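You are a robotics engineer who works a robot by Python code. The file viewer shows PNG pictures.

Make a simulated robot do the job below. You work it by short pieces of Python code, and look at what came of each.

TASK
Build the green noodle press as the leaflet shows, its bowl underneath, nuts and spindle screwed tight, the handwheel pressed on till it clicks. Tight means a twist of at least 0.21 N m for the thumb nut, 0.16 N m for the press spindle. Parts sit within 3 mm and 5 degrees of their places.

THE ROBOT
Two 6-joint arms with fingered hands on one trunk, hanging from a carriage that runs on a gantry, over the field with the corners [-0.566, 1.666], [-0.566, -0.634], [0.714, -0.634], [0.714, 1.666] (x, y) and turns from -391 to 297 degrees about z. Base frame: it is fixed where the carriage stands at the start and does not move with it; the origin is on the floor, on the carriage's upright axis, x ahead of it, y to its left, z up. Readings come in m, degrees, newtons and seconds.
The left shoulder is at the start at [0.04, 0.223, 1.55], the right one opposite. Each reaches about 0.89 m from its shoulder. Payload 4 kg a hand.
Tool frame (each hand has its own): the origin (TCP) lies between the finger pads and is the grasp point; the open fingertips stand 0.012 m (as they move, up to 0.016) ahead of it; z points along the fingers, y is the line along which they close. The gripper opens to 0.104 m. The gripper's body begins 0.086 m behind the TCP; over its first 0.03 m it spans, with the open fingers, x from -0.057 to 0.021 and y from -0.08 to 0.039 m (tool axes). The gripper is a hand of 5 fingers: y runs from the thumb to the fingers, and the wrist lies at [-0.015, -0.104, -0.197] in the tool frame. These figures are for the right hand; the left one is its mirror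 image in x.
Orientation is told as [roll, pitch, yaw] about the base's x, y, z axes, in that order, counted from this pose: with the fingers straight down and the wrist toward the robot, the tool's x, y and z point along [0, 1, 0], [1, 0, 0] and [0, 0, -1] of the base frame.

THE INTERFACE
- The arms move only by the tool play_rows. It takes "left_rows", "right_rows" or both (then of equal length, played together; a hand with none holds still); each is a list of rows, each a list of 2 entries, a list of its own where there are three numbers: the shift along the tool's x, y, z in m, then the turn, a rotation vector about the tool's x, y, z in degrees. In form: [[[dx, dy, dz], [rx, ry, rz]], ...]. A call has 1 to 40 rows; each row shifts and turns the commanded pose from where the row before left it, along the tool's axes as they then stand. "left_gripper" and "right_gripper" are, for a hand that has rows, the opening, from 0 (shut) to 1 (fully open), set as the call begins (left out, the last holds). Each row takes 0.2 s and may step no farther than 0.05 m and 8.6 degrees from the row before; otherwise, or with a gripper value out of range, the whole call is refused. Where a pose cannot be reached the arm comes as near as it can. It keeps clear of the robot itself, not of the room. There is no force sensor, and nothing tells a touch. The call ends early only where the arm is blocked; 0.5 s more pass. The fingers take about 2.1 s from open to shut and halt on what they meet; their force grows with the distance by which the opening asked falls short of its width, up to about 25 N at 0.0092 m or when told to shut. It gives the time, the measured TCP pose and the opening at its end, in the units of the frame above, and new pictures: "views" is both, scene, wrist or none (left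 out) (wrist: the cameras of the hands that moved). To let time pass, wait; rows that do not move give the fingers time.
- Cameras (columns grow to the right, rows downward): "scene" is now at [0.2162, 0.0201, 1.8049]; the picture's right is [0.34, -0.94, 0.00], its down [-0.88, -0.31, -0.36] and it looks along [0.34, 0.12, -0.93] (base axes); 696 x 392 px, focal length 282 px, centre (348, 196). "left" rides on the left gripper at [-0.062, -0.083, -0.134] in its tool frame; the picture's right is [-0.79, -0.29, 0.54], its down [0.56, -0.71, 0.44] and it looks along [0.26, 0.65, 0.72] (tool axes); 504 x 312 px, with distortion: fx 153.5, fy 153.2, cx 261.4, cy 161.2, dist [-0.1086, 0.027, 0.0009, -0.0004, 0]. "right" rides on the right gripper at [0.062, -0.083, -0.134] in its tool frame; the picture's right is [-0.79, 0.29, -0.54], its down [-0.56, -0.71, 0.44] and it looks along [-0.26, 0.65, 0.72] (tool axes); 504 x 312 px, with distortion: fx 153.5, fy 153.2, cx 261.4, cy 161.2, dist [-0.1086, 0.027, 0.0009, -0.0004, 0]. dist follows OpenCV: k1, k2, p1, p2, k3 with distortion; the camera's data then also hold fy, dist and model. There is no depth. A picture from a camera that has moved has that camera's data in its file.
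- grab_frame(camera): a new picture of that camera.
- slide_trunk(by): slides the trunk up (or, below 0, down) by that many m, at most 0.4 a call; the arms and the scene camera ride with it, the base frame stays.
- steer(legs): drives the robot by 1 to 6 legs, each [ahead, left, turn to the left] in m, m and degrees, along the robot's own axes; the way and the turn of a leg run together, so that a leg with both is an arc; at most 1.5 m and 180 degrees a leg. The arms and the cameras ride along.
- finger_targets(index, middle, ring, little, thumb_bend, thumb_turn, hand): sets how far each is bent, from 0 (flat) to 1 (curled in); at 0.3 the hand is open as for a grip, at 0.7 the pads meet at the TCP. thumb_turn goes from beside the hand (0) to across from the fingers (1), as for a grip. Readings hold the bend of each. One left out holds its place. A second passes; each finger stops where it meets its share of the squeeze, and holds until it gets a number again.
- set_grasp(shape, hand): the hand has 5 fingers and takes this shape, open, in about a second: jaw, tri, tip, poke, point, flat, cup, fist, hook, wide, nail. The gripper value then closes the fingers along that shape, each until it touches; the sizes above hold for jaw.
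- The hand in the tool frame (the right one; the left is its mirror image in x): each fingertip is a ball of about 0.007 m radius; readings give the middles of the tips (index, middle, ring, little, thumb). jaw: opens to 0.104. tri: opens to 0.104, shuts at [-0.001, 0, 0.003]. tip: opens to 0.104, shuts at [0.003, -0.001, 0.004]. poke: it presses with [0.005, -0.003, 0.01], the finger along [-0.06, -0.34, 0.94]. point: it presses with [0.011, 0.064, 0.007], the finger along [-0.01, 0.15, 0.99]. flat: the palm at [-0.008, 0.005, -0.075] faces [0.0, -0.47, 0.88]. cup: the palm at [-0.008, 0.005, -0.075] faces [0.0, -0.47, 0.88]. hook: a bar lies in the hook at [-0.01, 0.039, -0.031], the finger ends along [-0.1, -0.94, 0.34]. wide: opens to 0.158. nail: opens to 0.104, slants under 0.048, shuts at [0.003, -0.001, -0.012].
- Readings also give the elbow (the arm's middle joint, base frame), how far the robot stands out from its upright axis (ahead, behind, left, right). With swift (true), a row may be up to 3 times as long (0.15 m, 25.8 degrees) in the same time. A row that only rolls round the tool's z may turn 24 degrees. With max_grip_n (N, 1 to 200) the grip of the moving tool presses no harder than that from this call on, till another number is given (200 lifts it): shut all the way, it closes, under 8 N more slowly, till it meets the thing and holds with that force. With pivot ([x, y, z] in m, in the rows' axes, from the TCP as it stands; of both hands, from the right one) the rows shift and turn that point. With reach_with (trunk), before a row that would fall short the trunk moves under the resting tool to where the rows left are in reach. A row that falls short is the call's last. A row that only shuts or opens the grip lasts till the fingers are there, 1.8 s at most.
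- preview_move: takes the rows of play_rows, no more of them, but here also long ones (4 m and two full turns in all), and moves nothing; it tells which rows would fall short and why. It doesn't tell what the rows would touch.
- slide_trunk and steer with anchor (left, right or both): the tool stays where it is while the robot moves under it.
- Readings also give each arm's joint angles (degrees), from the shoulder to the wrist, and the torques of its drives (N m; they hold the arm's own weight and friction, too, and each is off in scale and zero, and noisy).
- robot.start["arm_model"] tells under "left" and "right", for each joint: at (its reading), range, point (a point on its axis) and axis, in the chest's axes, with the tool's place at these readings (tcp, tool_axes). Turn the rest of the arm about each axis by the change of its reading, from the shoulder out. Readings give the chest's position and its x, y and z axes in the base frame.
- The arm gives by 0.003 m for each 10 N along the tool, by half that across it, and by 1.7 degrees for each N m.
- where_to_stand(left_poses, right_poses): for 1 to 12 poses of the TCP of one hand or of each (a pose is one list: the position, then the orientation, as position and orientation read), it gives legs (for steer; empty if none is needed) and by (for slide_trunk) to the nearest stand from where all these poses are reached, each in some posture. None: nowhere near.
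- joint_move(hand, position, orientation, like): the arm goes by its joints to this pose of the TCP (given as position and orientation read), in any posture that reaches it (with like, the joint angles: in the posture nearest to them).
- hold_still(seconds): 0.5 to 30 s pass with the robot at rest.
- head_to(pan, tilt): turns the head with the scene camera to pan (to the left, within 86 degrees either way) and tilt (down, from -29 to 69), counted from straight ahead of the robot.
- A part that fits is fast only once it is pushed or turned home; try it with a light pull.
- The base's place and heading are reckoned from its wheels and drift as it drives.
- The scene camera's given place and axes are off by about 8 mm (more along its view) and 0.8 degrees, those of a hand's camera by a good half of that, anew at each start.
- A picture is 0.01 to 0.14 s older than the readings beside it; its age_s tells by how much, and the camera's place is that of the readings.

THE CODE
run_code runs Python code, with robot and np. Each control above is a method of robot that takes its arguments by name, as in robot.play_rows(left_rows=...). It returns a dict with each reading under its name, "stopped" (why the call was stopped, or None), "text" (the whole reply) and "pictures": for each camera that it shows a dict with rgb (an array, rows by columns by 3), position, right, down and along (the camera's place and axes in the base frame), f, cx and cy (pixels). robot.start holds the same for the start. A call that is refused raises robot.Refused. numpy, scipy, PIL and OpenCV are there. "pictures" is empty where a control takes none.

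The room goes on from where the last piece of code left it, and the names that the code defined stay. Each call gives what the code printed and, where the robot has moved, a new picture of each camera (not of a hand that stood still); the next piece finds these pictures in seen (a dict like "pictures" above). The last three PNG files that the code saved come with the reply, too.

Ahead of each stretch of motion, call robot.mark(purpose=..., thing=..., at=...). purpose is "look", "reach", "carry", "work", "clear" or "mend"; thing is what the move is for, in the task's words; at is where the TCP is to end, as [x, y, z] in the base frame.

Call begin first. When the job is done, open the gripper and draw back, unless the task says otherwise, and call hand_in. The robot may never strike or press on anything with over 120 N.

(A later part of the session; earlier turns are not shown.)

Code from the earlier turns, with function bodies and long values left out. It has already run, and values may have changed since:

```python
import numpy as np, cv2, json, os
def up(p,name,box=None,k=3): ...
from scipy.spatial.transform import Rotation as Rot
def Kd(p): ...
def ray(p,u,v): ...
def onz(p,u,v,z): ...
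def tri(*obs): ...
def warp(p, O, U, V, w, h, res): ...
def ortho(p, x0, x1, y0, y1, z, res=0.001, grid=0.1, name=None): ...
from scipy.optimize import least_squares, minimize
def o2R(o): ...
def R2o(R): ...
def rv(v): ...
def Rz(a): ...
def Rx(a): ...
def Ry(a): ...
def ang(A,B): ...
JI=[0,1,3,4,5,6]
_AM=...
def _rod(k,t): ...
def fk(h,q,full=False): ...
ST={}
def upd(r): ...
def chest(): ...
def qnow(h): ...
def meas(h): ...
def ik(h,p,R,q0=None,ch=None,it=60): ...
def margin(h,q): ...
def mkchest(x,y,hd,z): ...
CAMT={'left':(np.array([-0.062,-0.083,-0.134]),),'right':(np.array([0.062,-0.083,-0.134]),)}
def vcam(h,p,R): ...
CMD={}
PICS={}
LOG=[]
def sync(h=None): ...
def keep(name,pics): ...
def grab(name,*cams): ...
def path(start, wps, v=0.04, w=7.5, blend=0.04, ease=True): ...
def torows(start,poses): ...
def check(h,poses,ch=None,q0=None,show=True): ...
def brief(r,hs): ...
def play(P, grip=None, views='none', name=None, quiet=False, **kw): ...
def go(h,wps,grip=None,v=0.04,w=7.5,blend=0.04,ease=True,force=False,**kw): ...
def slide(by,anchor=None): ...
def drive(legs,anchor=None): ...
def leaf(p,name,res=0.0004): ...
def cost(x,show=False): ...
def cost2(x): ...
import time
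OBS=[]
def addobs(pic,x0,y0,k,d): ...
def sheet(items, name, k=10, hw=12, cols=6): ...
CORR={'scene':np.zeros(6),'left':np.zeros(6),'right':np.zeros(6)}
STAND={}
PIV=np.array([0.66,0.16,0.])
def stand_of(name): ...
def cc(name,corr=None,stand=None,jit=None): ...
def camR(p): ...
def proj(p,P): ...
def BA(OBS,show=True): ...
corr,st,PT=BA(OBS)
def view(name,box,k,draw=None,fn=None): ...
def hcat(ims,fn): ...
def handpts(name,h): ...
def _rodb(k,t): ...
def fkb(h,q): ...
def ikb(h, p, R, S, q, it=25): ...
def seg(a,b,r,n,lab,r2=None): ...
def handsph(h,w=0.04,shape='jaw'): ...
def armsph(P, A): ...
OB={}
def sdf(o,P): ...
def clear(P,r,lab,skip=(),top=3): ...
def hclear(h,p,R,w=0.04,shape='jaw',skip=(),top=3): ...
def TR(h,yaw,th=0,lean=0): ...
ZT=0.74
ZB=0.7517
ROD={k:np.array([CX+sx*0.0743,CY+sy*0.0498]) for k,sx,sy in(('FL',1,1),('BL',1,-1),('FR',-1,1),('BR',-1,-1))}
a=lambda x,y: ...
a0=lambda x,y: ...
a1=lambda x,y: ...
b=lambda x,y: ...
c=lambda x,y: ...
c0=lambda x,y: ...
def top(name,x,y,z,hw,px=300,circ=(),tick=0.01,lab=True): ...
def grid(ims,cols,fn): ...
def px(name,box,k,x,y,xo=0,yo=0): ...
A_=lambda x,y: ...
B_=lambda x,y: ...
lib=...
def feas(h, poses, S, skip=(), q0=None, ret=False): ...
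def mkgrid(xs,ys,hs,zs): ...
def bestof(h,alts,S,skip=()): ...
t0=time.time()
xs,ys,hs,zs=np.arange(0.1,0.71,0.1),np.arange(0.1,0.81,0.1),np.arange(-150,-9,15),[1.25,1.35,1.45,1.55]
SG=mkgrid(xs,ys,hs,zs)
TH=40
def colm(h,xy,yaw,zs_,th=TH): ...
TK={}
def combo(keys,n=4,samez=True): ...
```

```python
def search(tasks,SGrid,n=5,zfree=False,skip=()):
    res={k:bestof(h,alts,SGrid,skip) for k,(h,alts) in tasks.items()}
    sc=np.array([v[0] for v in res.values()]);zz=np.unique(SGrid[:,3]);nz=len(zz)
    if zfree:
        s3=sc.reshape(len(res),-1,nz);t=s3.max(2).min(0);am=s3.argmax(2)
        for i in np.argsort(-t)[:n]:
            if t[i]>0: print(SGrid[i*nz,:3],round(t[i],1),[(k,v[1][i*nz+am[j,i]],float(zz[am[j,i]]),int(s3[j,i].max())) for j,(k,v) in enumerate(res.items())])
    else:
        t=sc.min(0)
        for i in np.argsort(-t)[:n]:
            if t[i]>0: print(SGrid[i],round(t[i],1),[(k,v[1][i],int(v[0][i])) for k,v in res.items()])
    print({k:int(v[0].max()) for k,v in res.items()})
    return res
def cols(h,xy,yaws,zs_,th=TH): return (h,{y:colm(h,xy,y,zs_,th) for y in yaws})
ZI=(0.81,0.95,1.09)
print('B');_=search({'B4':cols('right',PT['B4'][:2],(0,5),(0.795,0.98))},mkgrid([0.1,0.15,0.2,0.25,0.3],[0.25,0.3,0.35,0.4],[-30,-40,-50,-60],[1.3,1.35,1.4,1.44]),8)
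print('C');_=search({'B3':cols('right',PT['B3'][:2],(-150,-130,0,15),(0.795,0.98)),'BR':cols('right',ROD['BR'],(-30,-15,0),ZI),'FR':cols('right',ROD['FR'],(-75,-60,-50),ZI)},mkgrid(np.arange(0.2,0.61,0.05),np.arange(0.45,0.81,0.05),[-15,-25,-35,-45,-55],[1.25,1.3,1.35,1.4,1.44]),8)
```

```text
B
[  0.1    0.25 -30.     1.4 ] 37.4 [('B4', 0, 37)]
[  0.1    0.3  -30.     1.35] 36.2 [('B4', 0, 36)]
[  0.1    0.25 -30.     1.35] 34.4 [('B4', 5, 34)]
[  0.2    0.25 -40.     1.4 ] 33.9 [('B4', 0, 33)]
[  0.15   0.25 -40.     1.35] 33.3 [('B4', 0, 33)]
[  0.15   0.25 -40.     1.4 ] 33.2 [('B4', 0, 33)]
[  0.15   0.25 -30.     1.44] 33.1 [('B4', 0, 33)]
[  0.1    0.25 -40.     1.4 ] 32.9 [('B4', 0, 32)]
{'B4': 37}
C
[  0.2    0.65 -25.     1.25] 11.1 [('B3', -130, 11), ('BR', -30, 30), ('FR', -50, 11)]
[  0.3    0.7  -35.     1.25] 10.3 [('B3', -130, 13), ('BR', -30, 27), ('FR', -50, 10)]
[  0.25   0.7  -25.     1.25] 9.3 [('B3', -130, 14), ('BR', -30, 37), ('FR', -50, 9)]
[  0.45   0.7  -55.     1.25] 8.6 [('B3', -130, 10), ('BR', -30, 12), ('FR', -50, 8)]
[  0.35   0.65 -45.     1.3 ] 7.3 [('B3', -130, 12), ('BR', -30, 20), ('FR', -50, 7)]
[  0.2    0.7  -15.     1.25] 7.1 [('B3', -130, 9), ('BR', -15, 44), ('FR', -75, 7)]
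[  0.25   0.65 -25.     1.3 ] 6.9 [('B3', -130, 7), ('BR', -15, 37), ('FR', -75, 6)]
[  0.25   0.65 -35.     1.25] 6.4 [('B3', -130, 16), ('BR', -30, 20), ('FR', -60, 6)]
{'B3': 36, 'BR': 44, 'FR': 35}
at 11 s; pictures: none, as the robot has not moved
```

```python
for h,k in(('left','B3'),('right','B2'),('left','B1')):
    print(h,k,[(y,int(1000*hclear(h,[*PT[k][:2],ZT+0.055],TR(h,y,TH),0.045,skip=(k,'table')+(('B2',) if k=='B1' else ()))[0][0])) for y in range(-180,180,15)])
print('B');_=search({'B4':cols('right',PT['B4'][:2],(0,5),(0.795,0.98)),'B3':cols('left',PT['B3'][:2],(-120,-90,-60,-45,-30),(0.795,0.98))},mkgrid([0.1,0.15,0.2,0.25,0.3],[0.2,0.25,0.3,0.35,0.4],[-40,-50,-60,-70,-80],[1.3,1.35,1.4,1.44]),8)
print('C');_=search({'B2':cols('right',PT['B2'][:2],(-120,-90,-60,-30),(0.795,0.95)),'BR':cols('right',ROD['BR'],(-30,-15,0),ZI),'FR':cols('right',ROD['FR'],(-90,-75,-60),ZI)},mkgrid(np.arange(0.15,0.61,0.05),np.arange(0.5,0.86,0.05),[-15,-25,-35,-45,-55,-65],[1.25,1.3,1.35,1.4]),8)
print('A');_=search({'B1':cols('left',PT['B1'][:2],(-45,-30,-15,0,30),(0.795,0.95)),'BL':cols('left',ROD['BL'],(-88,),ZI,45),'FL':cols('left',ROD['FL'],(-105,-75,-45,-15),ZI)},mkgrid(np.arange(0.15,0.61,0.05),np.arange(0.5,0.91,0.05),[-65,-75,-85,-95,-105,-115],[1.25,1.3,1.35,1.4]),8)
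```

```text
left B3 [(-180, 41), (-165, 47), (-150, 22), (-135, -1), (-120, 10), (-105, 44), (-90, 65), (-75, 59), (-60, 56), (-45, 52), (-30, 45), (-15, 37), (0, 29), (15, 23), (30, 20), (45, 7), (60, -21), (75, -42), (90, -17), (105, 0), (120, 7), (135, 15), (150, 23), (165, 32)]
right B2 [(-180, 28), (-165, 28), (-150, 28), (-135, 28), (-120, 19), (-105, 12), (-90, 12), (-75, 19), (-60, 31), (-45, 29), (-30, 24), (-15, 20), (0, 16), (15, 10), (30, 9), (45, 6), (60, 6), (75, -1), (90, -14), (105, -18), (120, -24), (135, 14), (150, 24), (165, 29)]
left B1 [(-180, -9), (-165, -18), (-150, -15), (-135, -13), (-120, -14), (-105, -9), (-90, -1), (-75, 7), (-60, 13), (-45, 19), (-30, 26), (-15, 29), (0, 29), (15, 28), (30, 29), (45, 31), (60, 34), (75, 38), (90, 26), (105, 15), (120, 7), (135, 6), (150, -9), (165, -29)]
B
[  0.1    0.2  -50.     1.44] 17.5 [('B4', 0, 17), ('B3', -60, 18)]
[  0.1   0.2 -50.    1.4] 15.8 [('B4', 0, 15), ('B3', -60, 19)]
[  0.15   0.2  -50.     1.35] 14.9 [('B4', 0, 22), ('B3', -90, 14)]
[  0.1    0.25 -50.     1.4 ] 14.8 [('B4', 0, 14), ('B3', -60, 15)]
[  0.1    0.2  -50.     1.35] 14.4 [('B4', 0, 14), ('B3', -60, 19)]
[  0.1   0.2 -50.    1.3] 13.8 [('B4', 0, 13), ('B3', -60, 19)]
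[  0.15   0.2  -50.     1.44] 13.4 [('B4', 0, 21), ('B3', -60, 13)]
[  0.15   0.25 -50.     1.3 ] 13.2 [('B4', 0, 19), ('B3', -90, 13)]
{'B4': 35, 'B3': 36}
C
[  0.2    0.7  -25.     1.35] 21.8 [('B2', -30, 22), ('BR', -30, 22), ('FR', -75, 21)]
[  0.15   0.7  -25.     1.3 ] 20.6 [('B2', -30, 20), ('BR', -30, 25), ('FR', -60, 24)]
[  0.15   0.7  -15.     1.35] 19.0 [('B2', -90, 19), ('BR', -30, 22), ('FR', -90, 25)]
[  0.35   0.75 -45.     1.3 ] 18.6 [('B2', -30, 25), ('BR', -30, 19), ('FR', -60, 18)]
[  0.25   0.7  -35.     1.35] 18.4 [('B2', -30, 23), ('BR', -30, 18), ('FR', -60, 21)]
[  0.2    0.65 -25.     1.4 ] 18.0 [('B2', -30, 23), ('BR', -30, 21), ('FR', -60, 18)]
[  0.15   0.65 -15.     1.35] 17.6 [('B2', -30, 17), ('BR', -30, 37), ('FR', -75, 19)]
[  0.15   0.75 -15.     1.25] 17.6 [('B2', -120, 17), ('BR', -30, 35), ('FR', -60, 21)]
{'B2': 46, 'BR': 44, 'FR': 35}
A
[   0.5     0.9  -115.      1.25] 16.6 [('B1', -45, 16), ('BL', -88, 20), ('FL', -105, 43)]
[   0.4    0.8 -105.     1.3] 12.7 [('B1', -45, 13), ('BL', -88, 17), ('FL', -15, 12)]
[   0.45    0.85 -115.      1.3 ] 10.6 [('B1', -45, 22), ('BL', -88, 17), ('FL', -15, 10)]
[   0.4     0.75 -105.      1.35] 9.8 [('B1', -45, 9), ('BL', -88, 22), ('FL', -15, 10)]
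[   0.5     0.85 -115.      1.3 ] 8.0 [('B1', -45, 10), ('BL', -88, 31), ('FL', -15, 8)]
[   0.55    0.9  -115.      1.25] 7.7 [('B1', -45, 7), ('BL', -88, 29), ('FL', -105, 43)]
[  0.3   0.5 -75.    1.4] 7.3 [('B1', -45, 7), ('BL', -88, 24), ('FL', -105, 33)]
[   0.4    0.7 -105.     1.4] 7.3 [('B1', -45, 7), ('BL', -88, 8), ('FL', -15, 8)]
{'B1': 38, 'BL': 44, 'FL': 45}
at 11 s; pictures: none, as the robot has not moved
```

```python
lib=r'''
def w2b(p,R=None):
    st=STAND.get(CUR['stand'],np.zeros(3));Z=_rod([0,0,1.],-st[2]);q=Z@(np.array(p,float)-PIV-[st[0],st[1],0])+PIV
    return q if R is None else (q,Z@R)
def b2w(p,R=None):
    st=STAND.get(CUR['stand'],np.zeros(3));Z=_rod([0,0,1.],st[2]);q=Z@(np.array(p,float)-PIV)+PIV+[st[0],st[1],0]
    return q if R is None else (q,Z@R)
def keep(name,pics):
    for k,v in pics.items():
        d=dict(v); d['cam']=k; d['st']=dict(ST); d['stand']=CUR['stand']; PICS[name+'_'+k[0]]=d
def wm(h): return b2w(*meas(h))
def wc(h): return b2w(*CMD[h])
def rob():
    x,y,hd=ST['robot x, y, heading'];return np.array([x,y,hd,ST['chest position'][2]])
def legto(x,y,hd,fr=None):
    x0,y0,h0=(rob() if fr is None else fr)[:3];d=Rz(-h0)[:2,:2]@np.array([x-x0,y-y0]);t=np.radians(hd-h0)
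    M=np.eye(2) if abs(t)<1e-6 else np.array([[np.sin(t),-(1-np.cos(t))],[1-np.cos(t),np.sin(t)]])/t
    a=np.linalg.solve(M,d);return [float(a[0]),float(a[1]),float(hd-h0)]
def arc(fr,leg,n=12):
    out=[]
    for u in np.linspace(0,1,n):
        t=np.radians(leg[2])*u;M=np.eye(2) if abs(t)<1e-6 else np.array([[np.sin(t),-(1-np.cos(t))],[1-np.cos(t),np.sin(t)]])/t
        d=Rz(fr[2])[:2,:2]@M@np.array(leg[:2])*u;out.append(np.array([fr[0]+d[0],fr[1]+d[1],fr[2]+leg[2]*u,fr[3]]))
    return out
HELD={'left':[],'right':[]}   # (point in tool, radius)
def body(h,q,S,w=None,shape=None):
    c,C=mkchest(*S);x,X,P,A=fk(h,q,True);p,R=c+C@x,C@X
    Ph,rh,lh=handsph(h,ST[h+'_grip_width'] if w is None else w,shape or ST[h+'_shape']);Pa,ra,la=armsph((P@C.T+c)[None],(A@C.T)[None])
    if HELD[h]: Ph=np.vstack([Ph,[a for a,_ in HELD[h]]]);rh=np.r_[rh,[b for _,b in HELD[h]]];lh=lh+['held']*len(HELD[h])
    return np.vstack([p+Ph@R.T,Pa[0]]),np.r_[rh,ra],lh+la
def worst(L,top=3):
    d={}
    for c_ in L:
        for x in c_:
            if x[1] not in d or x<d[x[1]]: d[x[1]]=x
    return sorted(d.values())[:top]
def sweep(leg,qs=None,fr=None,skip=()):
    fr=rob() if fr is None else fr
    for h in('left','right'):
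        q=qs[h] if qs and h in qs else qnow(h)
        print('sweep',h,worst([clear(*body(h,q,S),skip) for S in arc(fr,leg,25)]))
def test(h,wps,w=None,skip=(),S=None,start=None,q0=None,shape=None,other=True,**kw):
    S=rob() if S is None else S
    ps=path(start or wc(h),wps,**kw);q=qnow(h) if q0 is None else q0;L=[];we=0;wm_=999;wj=0;q5=-999;oc=9
    o='left' if h=='right' else 'right';Po,ro,_=body(o,qnow(o),S)
    for p,R in ps:
        q2,e=ik(h,p,R,q,mkchest(*S));we=max(we,e);wm_=min(wm_,margin(h,q2));wj=max(wj,np.abs(q2-q).max());q=q2;q5=max(q5,-abs(q[4]))
        B=body(h,q,S,w,shape);L.append(clear(*B,skip));oc=min(oc,(np.linalg.norm(B[0][:,None]-Po[None],axis=2)-B[1][:,None]-ro[None]).min())
    print(h,'rows',len(ps),'err %.4f margin %.0f jump %.0f q5 %.0f other %.3f'%(we,wm_,wj,q5,oc),q.round(0),worst(L));return q
def gow(h,wps,**kw): return go(h,[w2b(p,R) for p,R in wps],**kw)
def go2(W,grip=None,v=0.04,w=7.5,blend=0.04,**kw):
    P={}
    for h,wps in W.items():
        P[h]=path(CMD[h],[w2b(p,R) for p,R in wps],v,w,blend);e,m,j,q=check(h,P[h],show=False)
        if e>0.003 or j>35: print('NOT MOVED',h,e,m,j,q); raise RuntimeError('unreachable')
    return play(P,grip,**kw)
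def restand(p,R,S_from,S_to):
    c0,C0=mkchest(*S_from);c1,C1=mkchest(*S_to);return c1+C1@C0.T@(np.array(p)-c0),C1@C0.T@R
def drive(legs,anchor=None,name=None):
    old={h:CMD[h] for h in CMD};c0,C0=chest()
    r=robot.steer(legs=legs,**({'anchor':anchor} if anchor else {}));upd(r);sync();LOG.append({k:v for k,v in r.items() if k!='pictures'})
    n=max(list(STAND)+[CUR['stand']])+1;STAND[n]=STAND.get(CUR['stand'],np.zeros(3)).copy();CUR['stand']=n
    brief(r,['left','right']);print('robot',ST['robot x, y, heading'],'stand',n,[l for l in r['text'].split('\n') if 'short' in l or 'bump' in l])
    if name: keep(name,r['pictures'])
    return r
def shape(h,sh):
    r=robot.set_grasp(shape=sh,hand=h);upd(r);print(h,sh,ST[h+'_bend'],ST[h+'_fingertips'],ST[h+'_grip_width']);return r
'''
CUR={'stand':1}
open('lib6.py','w').write(lib); exec(lib)
print('leaflet2',onz(cc('1_s'),644,216,1.0),onz(cc('1_s'),622,258,0.74),onz(cc('1_s'),640,236,0.74))
OB['leaf3']=('b',[-0.4,-0.16,0.87],[0.28,0.11,0.14])
SB=np.array([0.11,0.21,-50,rob()[3]])
GL=(np.array([*PT['B3'][:2],0.795]),TR('left',-65,TH));GR=(np.array([*PT['B4'][:2],0.795]),TR('right',2,TH))
preL=restand(GL[0]+[0,0,0.28],GL[1],SB,rob());preR=restand(GR[0]+[0,-0.04,0.20],GR[1],SB,rob())
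print(preL[0],R2o(preL[1]),preR[0],R2o(preR[1]))
wl=[(wc('left')[0]+[-0.04,0.06,0.17],Rot.from_matrix([wc('left')[1],preL[1]]).mean().as_matrix()),preL];wr=[preR]
ql=test('left',wl);qr=test('right',wr)
leg=legto(*SB[:3]);print(leg);sweep(leg,{'left':ql,'right':qr})
test('left',[GL],S=SB,start=restand(*preL,rob(),SB),q0=ql,w=0.045,skip=('B3',),shape='tri')
test('right',[(GR[0]+[0,-0.04,0.05],GR[1]),GR],S=SB,start=restand(*preR,rob(),SB),q0=qr,w=0.04,skip=('B4',),shape='tri')
```

```text
leaflet2 [-0.0172 -0.1683  1.    ] [-0.1779 -0.1445  0.74  ] [-0.2353 -0.2573  0.74  ]
[0.7674 0.0742 1.075 ] [ -40.     0.  -102.3] [0.4499 0.1771 0.995 ] [ 40.    0.  -35.3]
left rows 10 err 0.0000 margin 19 jump 16 q5 -23 other 0.498 [ 17.  -4. 103.  36. -86.   8.] [(0.052, 'leaf', 't0'), (0.0637, 'rodBL', 't4'), (0.0799, 'leaf2', 't1')]
right rows 10 err 0.0000 margin 15 jump 14 q5 -37 other 0.343 [  14.   21.   90.   74. -100.  -26.] [(0.0805, 'rodBR', 't0'), (0.094, 'rodFR', 't0'), (0.1324, 'barrel', 't3')]
[0.17553385879678832, -0.665654466865458, 37.3]
sweep left [(0.0497, 'rodBL', 't4'), (0.0849, 'rodFR', 'elb'), (0.0852, 'rodBR', 't4')]
sweep right [(0.0622, 'Y3', 't3'), (0.0752, 'leaf3', 'elb'), (0.0758, 'Y2', 't3')]
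left rows 9 err 0.0000 margin 19 jump 18 q5 -46 other 0.499 [ 33.  -0.  26.  65. -46. -44.] [(0.0321, 'table', 'f3'), (0.0522, 'rodBR', 'fore'), (0.0567, 'block', 'thb')]
right rows 7 err 0.0000 margin 15 jump 12 q5 -83 other 0.367 [ 24.  11.  40.  62. -83. -63.] [(0.017, 'Y4', 't0'), (0.018, 'tins', 't4'), (0.0314, 'rack', 't1')]
at 11 s; pictures: none, as the robot has not moved
```

```python
hcat([view('1_s',(600,180,696,310),6),view('lf2_s',(600,180,696,310),6)],'a.png')
```

```text
at 11 s; pictures: a.png
```

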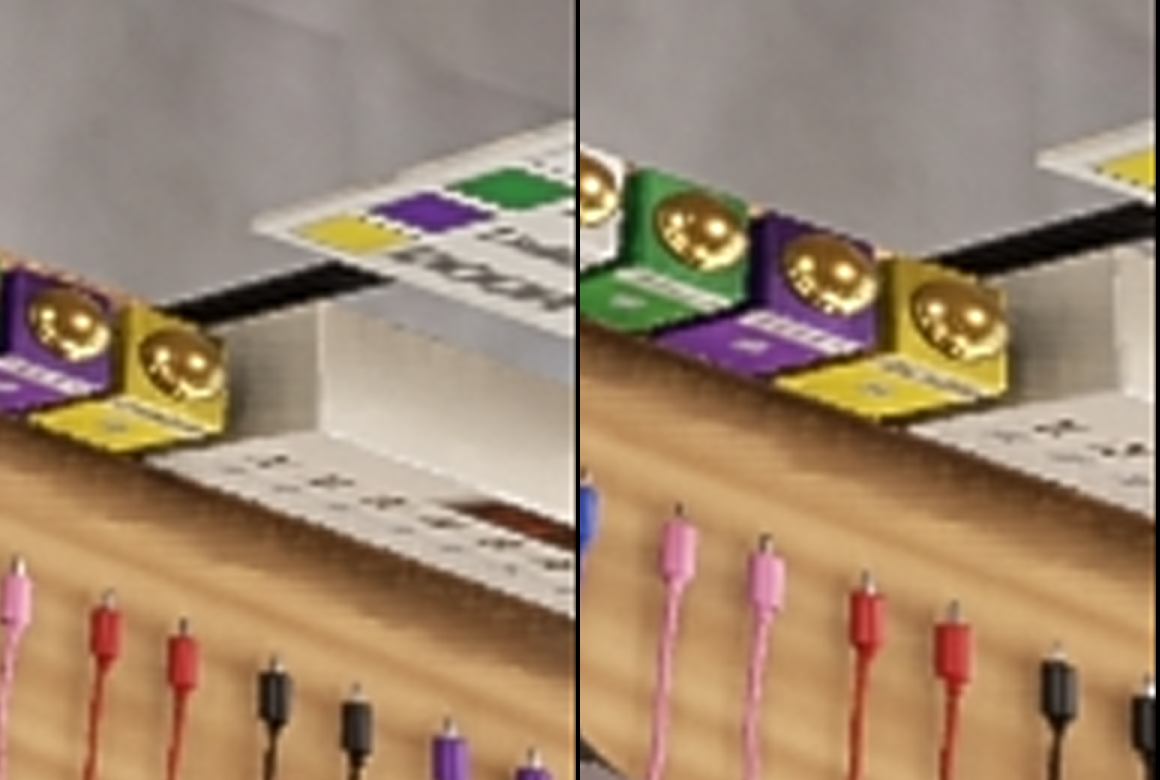

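```python
X,e=tri(px('1_s',(600,180),6,252,226),px('lf2_s',(600,180),6,1038,160,580));print(X,e)
print(tri(px('1_s',(600,180),6,150,457),px('lf2_s',(600,180),6,912,428,580)))
print(onz(*px('1_s',(600,180),6,574,120),X[2]+0.1),onz(*px('1_s',(600,180),6,574,120),X[2]+0.05))
```

```text
[-0.115  -0.2441  0.8799] [0.0011, 0.0011]
(array([-0.1734, -0.1482,  0.7558]), [0.0007, 0.0007])
[-0.1774 -0.2975  0.9799] [-0.2301 -0.3389  0.9299]
at 11 s; pictures: none, as the robot has not moved
```

```python
OB['leaf3']=('b',[-0.4,-0.2,0.87],[0.29,0.15,0.14])
robot.mark(purpose="reach",thing="black spacers",at=[float(v) for v in preR[0]])
shape('left','tri');shape('right','tri')
go2({'left':wl,'right':wr},grip=0.42,name='p1')
for h in('left','right'): print(ST[h+'_fingertips'],ST[h+'_bend'],qnow(h))
print(ST['chest position'])
```

```text
left tri [0.3, 0.3, 0.93, 0.92, 0.3, 0.98] [[-0.0109, 0.0583, 0.0032], [0.0102, 0.0593, 0.0036], [0.026, -0.0073, -0.0522], [0.0418, -0.0111, -0.0562], [0.0005, -0.0582, 0.0024]] 0.1039
right tri [0.3, 0.3, 0.92, 0.92, 0.3, 0.98] [[0.0113, 0.0585, 0.0031], [-0.0101, 0.0586, 0.0037], [-0.0259, -0.0074, -0.0508], [-0.0417, -0.0106, -0.0551], [0.0004, -0.0584, 0.0024]] 0.1038
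left t 15.5 p [0.7674 0.0732 1.0721] o [ -39.9   -0.2 -102.2] w 0.0438 | off mm [ 0.  -1.  -2.9] deg [-0.22 -0.06  0.1 ]
right t 15.5 p [0.4521 0.1768 0.992 ] o [ 40.1   0.1 -35.3] w 0.0432 | off mm [ 2.2 -0.3 -3. ] deg [ 0.14  0.02 -0.  ]
[[-0.0082, 0.0289, 0.0042], [0.0098, 0.0286, 0.0037], [0.026, -0.0062, -0.0552], [0.0423, -0.0104, -0.0614], [0.0004, -0.0299, 0.0033]] [0.53, 0.53, 0.95, 0.96, 0.53, 1.0] [ 17.1  -4.5 102.9  36.3 -85.7   7.8]
[[0.0077, 0.0289, 0.0036], [-0.0104, 0.0286, 0.004], [-0.0257, -0.0068, -0.0548], [-0.042, -0.0099, -0.0624], [0.0001, -0.0298, 0.0031]] [0.53, 0.54, 0.95, 0.96, 0.53, 1.0] [  13.9   20.7   90.2   74.1 -100.6  -25.7]
[0.6569, 0.608, 1.4413]
at 16 s; pictures: scene, right, left
```

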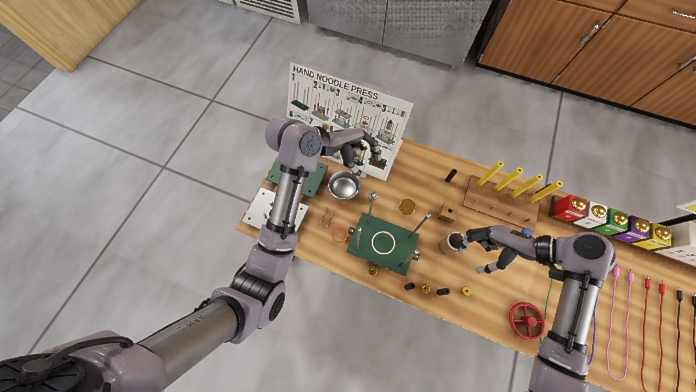

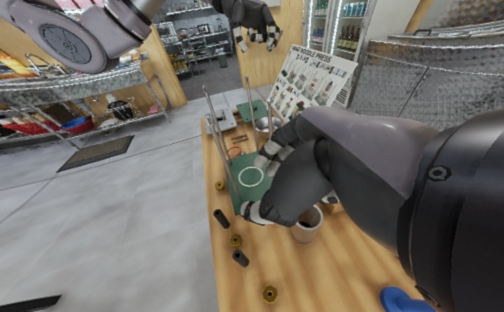

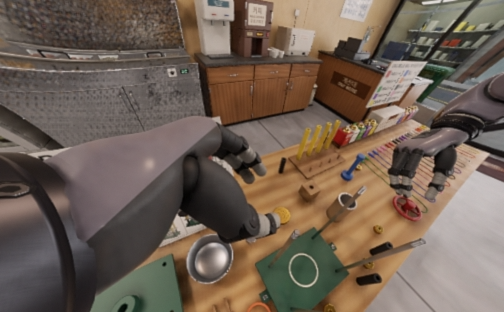

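```python
print(proj(cc('p1_r'),[[0.657,0.608-0.1,z] for z in(0.7,0.8,0.9,1.0,1.1,1.2)]))
grab('p1b','left','right','scene')
print({k:(PICS['p1b_'+k]['position']-PICS['p1_'+k]['position'],PICS['p1_'+k]['age_s']) for k in 'lrs'})
allp=np.array(list(PT.values()))
view('p1b_r',(180,60,340,312),4.5,[([p],(255,0,255)) for p in allp]+handpts('p1b_r','right')[:1]+handpts('p1b_r','left')[:1],'a.png')
view('p1b_l',(180,100,460,312),4.5,[([p],(255,0,255)) for p in allp]+handpts('p1b_l','left')[:1]+handpts('p1b_l','right')[:1],'b.png')
view('p1b_s',(260,110,620,320),4,[([p],(255,0,255)) for p in allp]+handpts('p1b_s','left')[:1]+handpts('p1b_s','right')[:1],'c.png');
```

```text
[[  154.4939   217.9317]
 [  133.1794   203.0983]
 [  103.7337   182.3182]
 [   55.7328   151.2116]
 [ -107.997     79.2857]
 [-3156.6288 -1165.0828]]
{'l': (array([0., 0., 0.]), 0.055), 'r': (array([0., 0., 0.]), 0.045), 's': (array([0., 0., 0.]), 0.047)}
at 16 s; pictures: a.png, b.png, c.png
```

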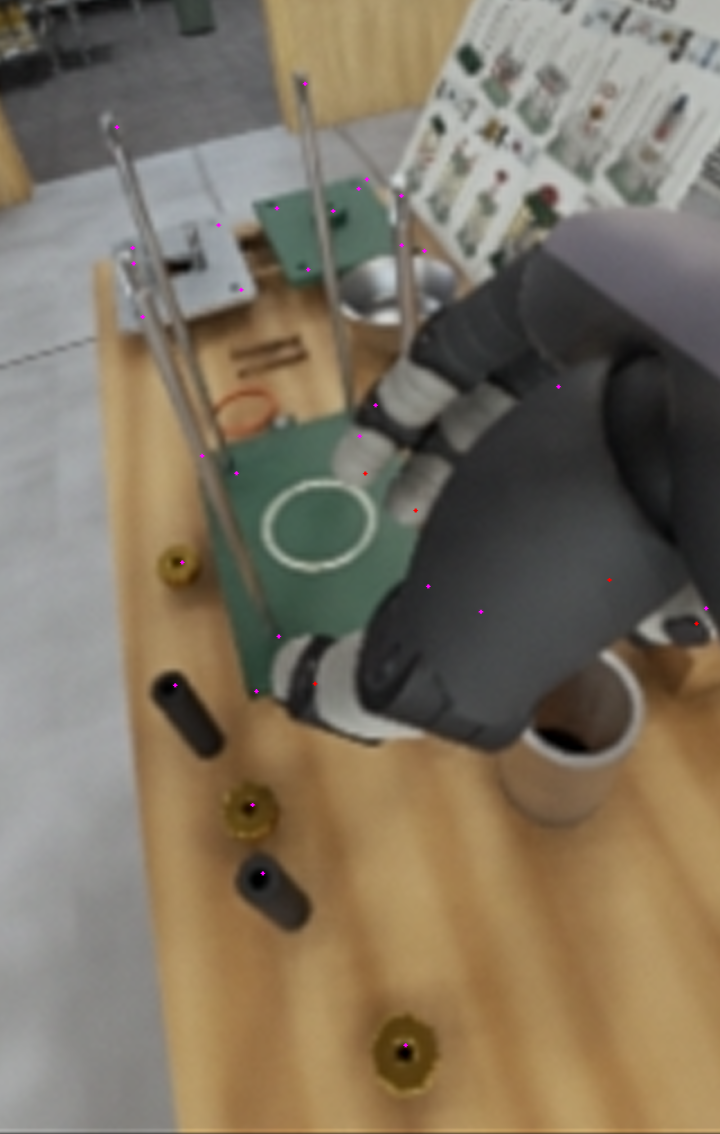

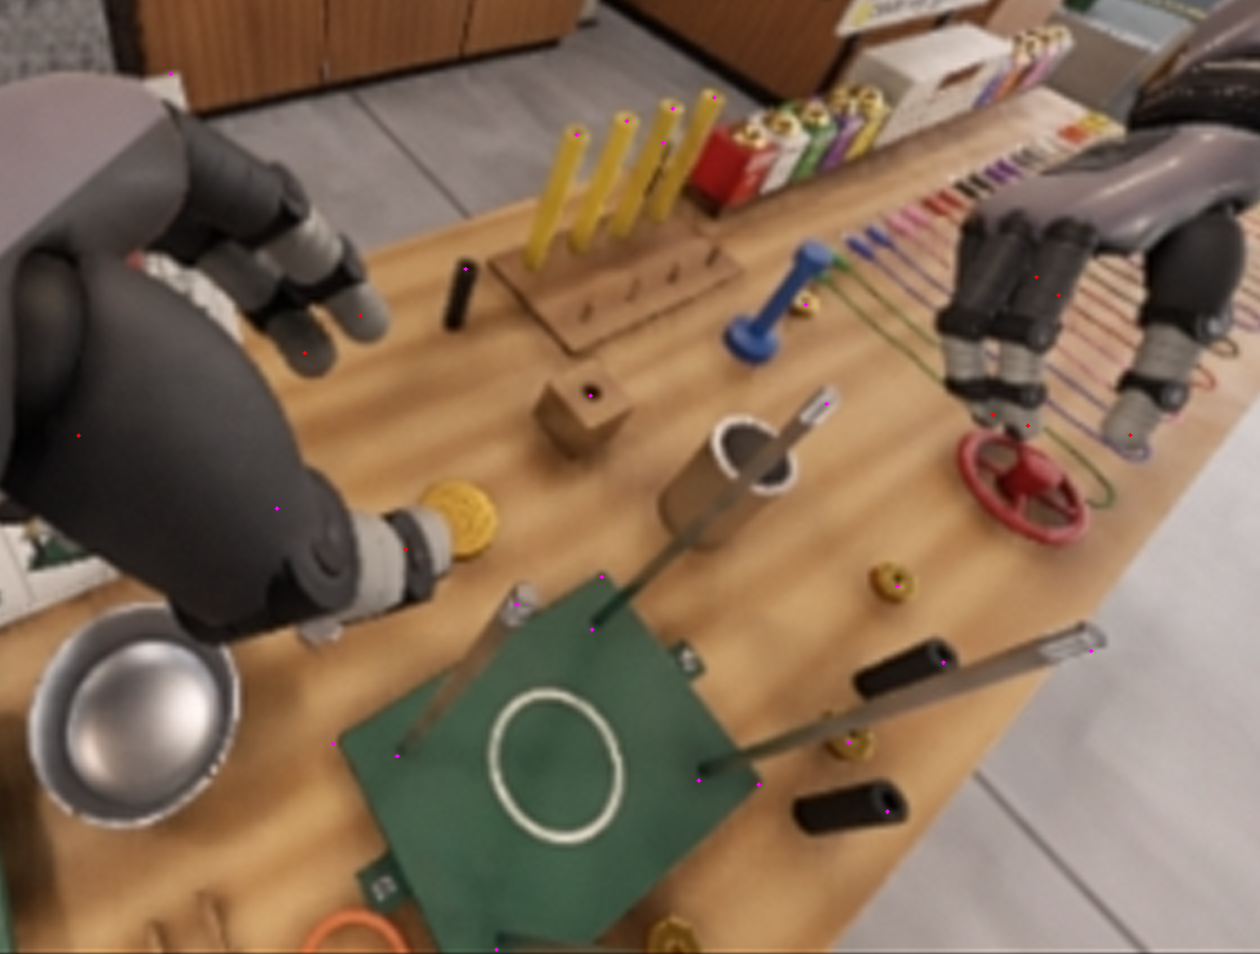

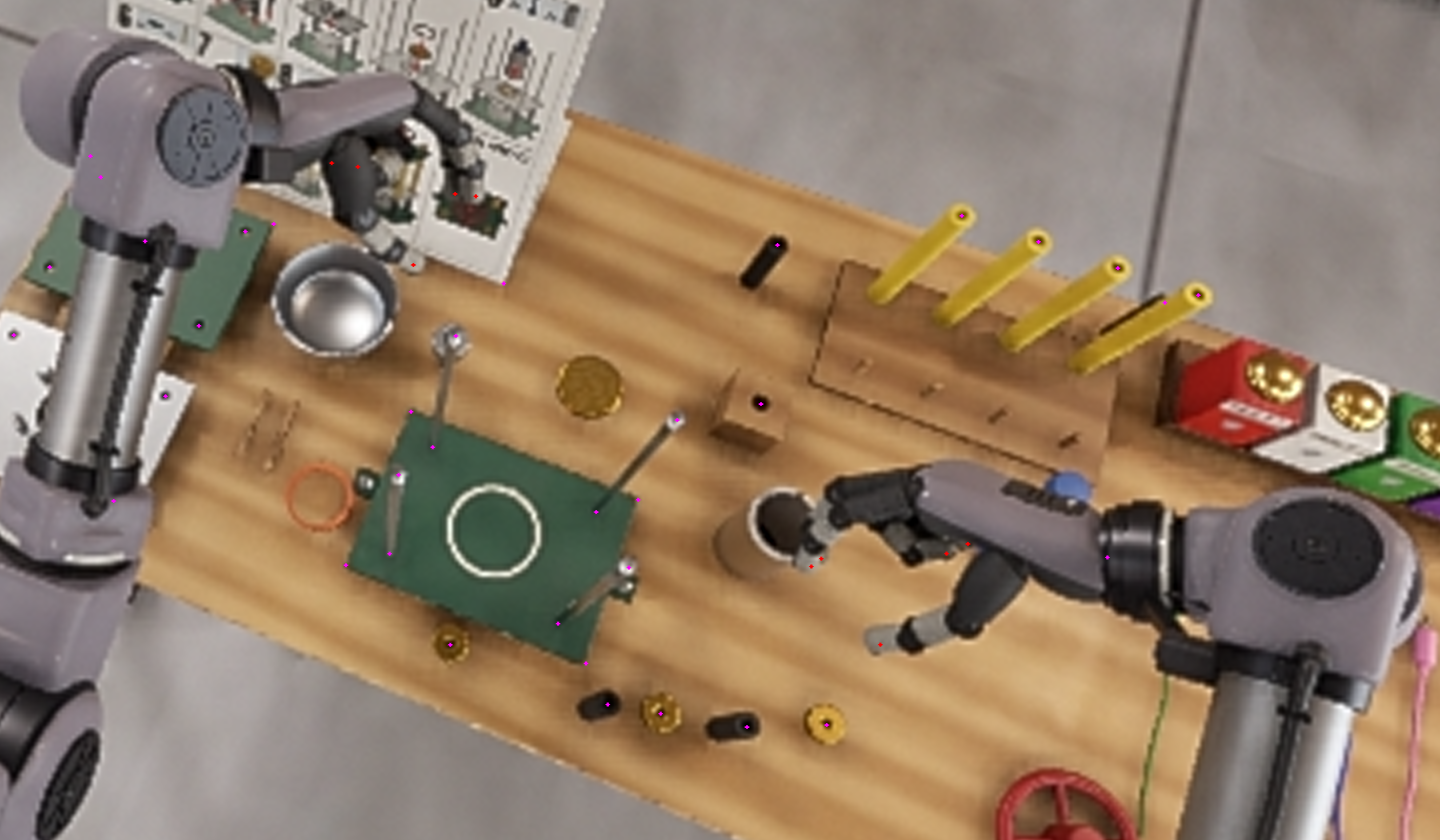

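```python
OBS=[o for o in OBS if not o[1].startswith('t')]
addobs('p1b_r',180,60,4.5,dict(N1=(179,565),N2=(249,809),N3=(404,1053),B1=(168,686),B2=(258,879),sBR=(235,288),gFR=(301,267),gFL=(272,207),cFR=(250,697),tFL=(109,118),tBL=(301,76),tBR=(398,178),tFR=(124,254)))
addobs('p1b_l',180,100,4.5,dict(Y1=(577,132),Y2=(626,119),Y3=(671,106),Y4=(711,96),B3=(467,265),blk=(592,392),N3=(897,579),N4=(808,302),B2=(943,655),B1=(887,802),cBR=(606,572),cBL=(340,737),cFR=(761,778),fBR=(597,624),fBL=(404,749),fFR=(704,771),tFR=(1096,634),tBR=(831,393),tBL=(525,593)))
corr,st,PT=BA(OBS);CORR.update(corr);STAND.update(st)
for n in ('fFL','fBL','fFR','fBR','tFR','B1','B2','B3','B4','Y1','N1'): print(n,PT[n])
lib=r'''
from scipy.ndimage import gaussian_filter1d
def lin(p):
    if 'lin' not in p: p['lin']=(p['rgb'].astype(np.float32)/255)**1.6
    return p['lin']
def findedge(name,uv,nr,k=2.5,col=None):
    im=lin(PICS[name]);ts=np.arange(-k-1.5,k+1.51,0.25);tg=np.stack([-nr[:,1],nr[:,0]],1);prof=0
    for o in(-0.6,0,0.6):
        X=(uv+o*tg)[:,None]+ts[None,:,None]*nr[:,None]
        prof=prof+cv2.remap(im,X[...,0].astype(np.float32),X[...,1].astype(np.float32),cv2.INTER_CUBIC,borderMode=cv2.BORDER_REPLICATE)/3
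    g=gaussian_filter1d(prof,1.6,axis=1,order=1,mode='nearest')*4
    g=np.linalg.norm(g,axis=2) if col is None else np.maximum(0,g@(np.array(col)/np.linalg.norm(col)))
    wg=g*np.exp(-ts**2/(2*(k*0.9)**2));wg[:,np.abs(ts)>k]=0;i=wg.argmax(1);off=np.zeros(len(uv));mag=np.zeros(len(uv))
    for j in range(len(uv)):
        a=i[j]
        while 0<a<len(ts)-1 and max(g[j,a-1],g[j,a+1])>g[j,a]: a+=1 if g[j,a+1]>g[j,a-1] else -1
        if a<2 or a>len(ts)-3 or abs(ts[a])>k: continue
        d=g[j,a-2]-2*g[j,a]+g[j,a+2]
        off[j]=ts[a]+(0.25*(g[j,a-2]-g[j,a+2])/d if d<0 else 0);mag[j]=g[j,a]
    H,W_=im.shape[:2];mag[(uv[:,0]<3)|(uv[:,1]<3)|(uv[:,0]>W_-4)|(uv[:,1]>H-4)]=0
    return off,mag
def basis(n):
    n=np.array(n,float)/np.linalg.norm(n);a=np.array([1.,0,0])-n*n[0]
    if np.linalg.norm(a)<0.3: a=np.array([0,1.,0])-n*n[1]
    a/=np.linalg.norm(a);return a,np.cross(n,a),n
# curve generators return (points, tangents, outward)
def circ(c,r,n=36,a0=0,a1=360,nrm=(0,0,1)):
    t=np.radians(np.linspace(a0,a1,n,endpoint=(a1-a0)<360));a,b,_=basis(nrm);O=np.cos(t)[:,None]*a+np.sin(t)[:,None]*b
    return np.array(c)+r*O,-np.sin(t)[:,None]*a+np.cos(t)[:,None]*b,O
def line(A,B,n=12,out=(0,0,1)):
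    A,B=np.array(A,float),np.array(B,float);t=np.linspace(0,1,n)[:,None];return A+t*(B-A),np.tile((B-A)/np.linalg.norm(B-A),(n,1)),np.tile(np.array(out,float),(n,1))
def cyl(cam,A,B,r,n=12,sides=(1,-1)):
    A,B=np.array(A,float),np.array(B,float);ax=(B-A)/np.linalg.norm(B-A);v=cam['position']-A;v=v-ax*(v@ax);d=np.linalg.norm(v);v/=d;s_=np.cross(ax,v)
    L=[line(A+r*o,B+r*o,n,o) for o in [sg*s_*np.sqrt(1-(r/d)**2)+v*r/d for sg in sides]]
    return tuple(np.vstack(x) for x in zip(*L))
def occl(cam,P,sph):
    # True where the ray to P passes through one of the spheres
    C,r=sph;o=cam['position'];D=P-o;L=np.linalg.norm(D,axis=1);D=D/L[:,None];t=(C-o)@D.T
    d2=((C-o)**2).sum(1)[:,None]-t*t
    return ((d2<(r**2)[:,None])&(t>0.02)&(t<L[None])).any(0)
def robsph(name):
    p=PICS[name]
    if 'sph' not in p:
        st=p['st'];Cs=[];rs=[];c,C=np.array(st['chest position']),np.array(st['chest axes']).T
        for h in('left','right'):
            P,r,l=handsph(h,st[h+'_grip_width'],st[h+'_shape']);P=np.array(st[h+'_position'])+P@o2R(st[h+'_orientation']).T
            k=[i for i in range(len(l)) if not(p['cam']==h and l[i] in('cam',))]
            _,_,J,A=fk(h,np.array(st[h+'_joint angles'])[JI],True);Pa,ra,_=armsph((J@C.T+c)[None],(A@C.T)[None]);Cs+=[P[k],Pa[0]];rs+=[r[k]+0.002,ra+0.005]
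        p['sph']=(np.vstack(Cs),np.concatenate(rs))
    C,r=p['sph'];st=STAND.get(p['stand'],np.zeros(3));return (C-PIV)@_rod([0,0,1.],st[2]).T+PIV+[st[0],st[1],0],r
def measure(name,cam,cv,k=2.5,col=None,minmag=0.02,occ=True):
    P,T,O=cv;front=((P-cam['position'])@cam['along'])>0.25*np.linalg.norm(P-cam['position'],axis=1)
    uv=proj(cam,P);uv[~front]=-9;t=proj(cam,P+T*2e-4)-uv;t/=np.linalg.norm(t,axis=1)[:,None]+1e-12;nr=np.stack([t[:,1],-t[:,0]],1)
    nr*=np.where(((proj(cam,P+O*2e-4)-uv)*nr).sum(1)<0,-1,1)[:,None]
    off,mag=findedge(name,np.clip(uv,-50,2000),nr,k,col);ok=(mag>minmag)&front
    if occ: ok&=~occl(cam,P,robsph(name))
    return uv+off[:,None]*nr,nr,ok
def efit(model,x0,sig,ks=(3,2,1.5),prior=None,camf=None,show=None,s_px=0.3,occ=True,minmag=0.02):
    # model(x,camf)-> list of (picname,curve,colour or None); camf(x,name)->camera
    x0=np.array(x0,float);sig=np.array(sig,float);x=x0.copy()
    cache={}
    cf=camf or (lambda x,n:cache.setdefault(n,None) or cache.__setitem__(n,cc(n)) or cache[n])
    for k in ks:
        M=[measure(n,cf(x,n),cv,k,col,minmag,occ) for n,cv,col in model(x,lambda n:cf(x,n))]
        def f(z):
            x=x0+z*sig;cs={}
            g=lambda n:cs[n] if n in cs else cs.setdefault(n,cf(x,n))
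            r=[((proj(g(n),cv[0][ok])-uv[ok])*nr[ok]).sum(1)/s_px for (n,cv,_),(uv,nr,ok) in zip(model(x,g),M)]
            return np.concatenate(r+[z]+([prior(x)] if prior else []))
        def loss(z2):
            rho=np.array([z2,np.ones_like(z2),np.zeros_like(z2)]);m=sum(o.sum() for _,_,o in M);a=z2[:m];c2=4.0
            rho[0,:m]=c2*np.log1p(a/c2);rho[1,:m]=1/(1+a/c2);rho[2,:m]=0;return rho
        o=least_squares(f,(x-x0)/sig,loss=loss,diff_step=None,max_nfev=25);x=x0+o.x*sig
    m=sum(ok.sum() for _,_,ok in M);res=o.fun[:m]*s_px
    sd=np.sqrt(np.diag(np.linalg.inv(o.jac.T@o.jac)))*sig
    info=dict(n=int(m),med=float(np.median(np.abs(res))) if m else -1,sd=sd,M=M,curves=model(x,lambda n:cf(x,n)),cams={n:cf(x,n) for n,_,_ in model(x,lambda n:cf(x,n))})
    if show: showfit(info,show)
    return x,info
def showfit(info,fn,size=520,pad=10):
    ims=[]
    for n,cam in info['cams'].items():
        L=[(cv,m) for (nn,cv,_),m in zip(info['curves'],info['M']) if nn==n];uv=np.vstack([m[0][m[2]] for _,m in L])
        if len(uv)==0: continue
        lo=uv.min(0)-pad;hi=uv.max(0)+pad;k=min(14,size/max(hi-lo));M=np.array([[1/k,0,lo[0]],[0,1/k,lo[1]]])
        t=cv2.warpAffine(cam['rgb'],M,tuple(int(v) for v in (hi-lo)*k),flags=cv2.INTER_CUBIC|cv2.WARP_INVERSE_MAP)
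        for cv,(u,nr,ok) in L:
            for q,o_ in zip((proj(cam,cv[0])-lo)*k,ok):
                if np.abs(q).max()<5000: cv2.circle(t,tuple(int(z) for z in np.round(q*16)),14,(255,0,255) if o_ else (80,80,255),-1,cv2.LINE_AA,4)
            for q in (u[ok]-lo)*k: cv2.circle(t,tuple(int(z) for z in np.round(q*16)),12,(0,255,0),-1,cv2.LINE_AA,4)
        cv2.putText(t,n,(2,12),0,0.4,(0,255,255),1);ims.append(t)
    grid(ims,min(3,len(ims)),fn)
'''
open('lib7.py','w').write(lib); exec(lib)
# test: the white ring in each picture
ZB=np.mean([PT[k][2] for k in('fFL','fBL','fFR','fBR')]);CX,CY=np.mean([PT[k][:2] for k in('fFL','fBL','fFR','fBR')],0);print(CX,CY,ZB)
for n in('0_s','0_l','1_s','1_l','1_r','lf2_s','p1b_s','p1b_l','p1b_r'):
    x,inf=efit(lambda x,g:[(n,circ([x[0],x[1],ZB],x[2]+0.003),(-1,-1,-1)),(n,circ([x[0],x[1],ZB],x[3]-0.003),(1,1,1))],[CX,CY,0.038,0.038],[0.005,0.005,0.002,0.002])
    print(n,((x-[CX,CY,0,0])*1000).round(2),inf['n'],round(inf['med'],2))
```

```text
scene [ 1.9 -3.3  3.5] [-0.15 -0.49 -0.19]
left [ 1.  -1.5  5.3] [-0.4   0.25  0.06]
right [5.4 6.3 1. ] [-0.6  -0.42 -0.04]
stand0 [ 0.0006 -0.0005 -0.0001]
0_l rms 0.47 [-0.2 -0.1 -0.2] [-0.01  0.01 -0.04] [('fFL', array([0.3, 1. ])), ('gBL', array([-1.5, -1.4]))]
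0_r rms 0.37 [ 0.1  0.1 -0. ] [0.02 0.04 0.03] [('lBR', array([-1.1,  0.4]))]
0_s rms 0.24 [ 0.1  0.  -0. ] [ 0.01 -0.04 -0.01] []
1_l rms 0.24 [-0.3  0.1 -0. ] [0.03 0.09 0.08] []
1_r rms 0.23 [-0.4  0.   0.3] [ 0.01 -0.01 -0.03] []
1_s rms 0.21 [-0.1 -0.1 -0.2] [0.03 0.   0.01] []
lf1_l rms 0.12 [-0.3 -0.2 -0.1] [-0.    0.02 -0.03] []
lf2_l rms 0.16 [ 0.6 -0.3  0.4] [-0.05 -0.03  0.1 ] []
lf2_s rms 0.26 [0.  0.1 0.3] [0.02 0.01 0.01] []
p1b_l rms 0.23 [ 0.5  0.1 -0.1] [-0.03 -0.07 -0.09] []
p1b_r rms 0.28 [ 0.1  0.2 -0.1] [-0.03  0.02 -0.01] []
fFL [0.7327 0.2149 0.7549]
fBL [0.7326 0.1151 0.755 ]
fFR [0.5835 0.2152 0.755 ]
fBR [0.5847 0.1151 0.7548]
tFR [0.5834 0.215  1.0214]
B1 [0.5385 0.268  0.8171]
B2 [0.4385 0.2438 0.817 ]
B3 [ 0.5207 -0.1487  0.8172]
B4 [ 0.2064 -0.2202  0.8171]
Y1 [ 0.4114 -0.174   0.9063]
N1 [0.6599 0.2652 0.7598]
0.658384620217814 0.16506209630020385 0.7549460789593574
0_s [ 0.67  0.08 37.24 36.65] 71 0.1
0_l [ 2.35  0.17 37.45 36.95] 70 0.08
1_s [ 1.12 -0.68 36.92 36.84] 72 0.04
1_l [ 0.61  0.03 36.45 37.7 ] 68 0.1
1_r [ 2.23  0.11 36.5  37.83] 48 0.18
lf2_s [ 1.03 -0.9  36.61 37.33] 72 0.06
p1b_s [ 1.01 -0.84 36.61 37.3 ] 72 0.06
p1b_l [-1.8  -0.09 36.54 37.77] 72 0.07
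p1b_r [ 3.99  0.18 37.57 36.94] 50 0.1
at 16 s; pictures: none, as the robot has not moved
```

```python
for h in('left','right'):
    for n,p in PICS.items():
        if p['cam']==h:
            st=p['st'];P,R=np.array(st[h+'_position']),o2R(st[h+'_orientation'])
            c_,C_=np.array(st['chest position']),np.array(st['chest axes']).T;x,X=fk(h,np.array(st[h+'_joint angles'])[JI])
            print(n,(R.T@(p['position']-P)*1000).round(2),np.degrees(Rot.from_matrix(CAMT[h][1].T@R.T@camR(p)).as_rotvec()).round(2),'fk',((c_+C_@x-P)*1000).round(1))
for n,p in PICS.items():
    if p['cam']=='scene':
        st=p['st'];c_,C_=np.array(st['chest position']),np.array(st['chest axes']).T
        print(n,(C_.T@(p['position']-c_)*1000).round(2),st['robot x, y, heading'],c_,np.degrees(np.arctan2(C_[1,0],C_[0,0])).round(3),Rot.from_matrix(C_.T@camR(p)).as_euler('zyz',degrees=True).round(3))
```

```text
0_l [ -60.94  -82.59 -134.9 ] [ 0.  0. -0.] fk [-0.1  1.2  0.3]
1_l [ -62.87  -82.88 -133.84] [-0.08 -0.17  0.22] fk [ 0.2  0.2 -0.2]
lf1_l [ -60.27  -83.23 -134.66] [0.09 0.07 0.15] fk [ 1.5  0.9 -0.7]
lf2_l [ -62.81  -83.58 -135.21] [ 0.05 -0.04  0.05] fk [0.5 0.3 1.1]
p1_l [ -63.59  -82.78 -132.83] [ 0.1  -0.24  0.04] fk [0.5 1.1 0.9]
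p1b_l [ -63.59  -82.78 -132.83] [ 0.1  -0.24  0.04] fk [0.5 1.1 0.9]
0_r [  62.   -82.  -133.1] [0. 0. 0.] fk [ 0.6  1.4 -0.4]
1_r [  63.54  -84.3  -133.1 ] [0.02 0.08 0.04] fk [ 1.7  0.5 -0.9]
p1_r [  63.25  -84.19 -136.37] [ 0.02 -0.04 -0.04] fk [-1.   1.1  1.6]
p1b_r [  63.25  -84.19 -136.37] [ 0.02 -0.04 -0.04] fk [-1.   1.1  1.6]
0_s [216.1  19.1 254.9] [0.0009, -0.0026, 0.1] [0.0001 0.001  1.55  ] 0.0 [-90.001 158.754  19.662]
1_s [216.27  19.72 255.38] [0.6561, 0.6087, -87.3] [0.6567 0.6074 1.5495] -87.375 [-90.008 158.756  19.656]
lf1_s [216.87  19.84 255.08] [0.6563, 0.6087, -87.3] [0.6569 0.608  1.4413] -87.381 [-90.012 158.758  19.653]
lf2_s [216.93  19.73 255.1 ] [0.6563, 0.6087, -87.3] [0.657  0.6081 1.4413] -87.387 [-90.007 158.754  19.661]
p1_s [216.87  19.81 255.08] [0.6563, 0.6087, -87.3] [0.6569 0.608  1.4413] -87.381 [-89.997 158.756  19.667]
p1b_s [216.87  19.81 255.08] [0.6563, 0.6087, -87.3] [0.6569 0.608  1.4413] -87.381 [-89.997 158.756  19.667]
at 16 s; pictures: none, as the robot has not moved
```

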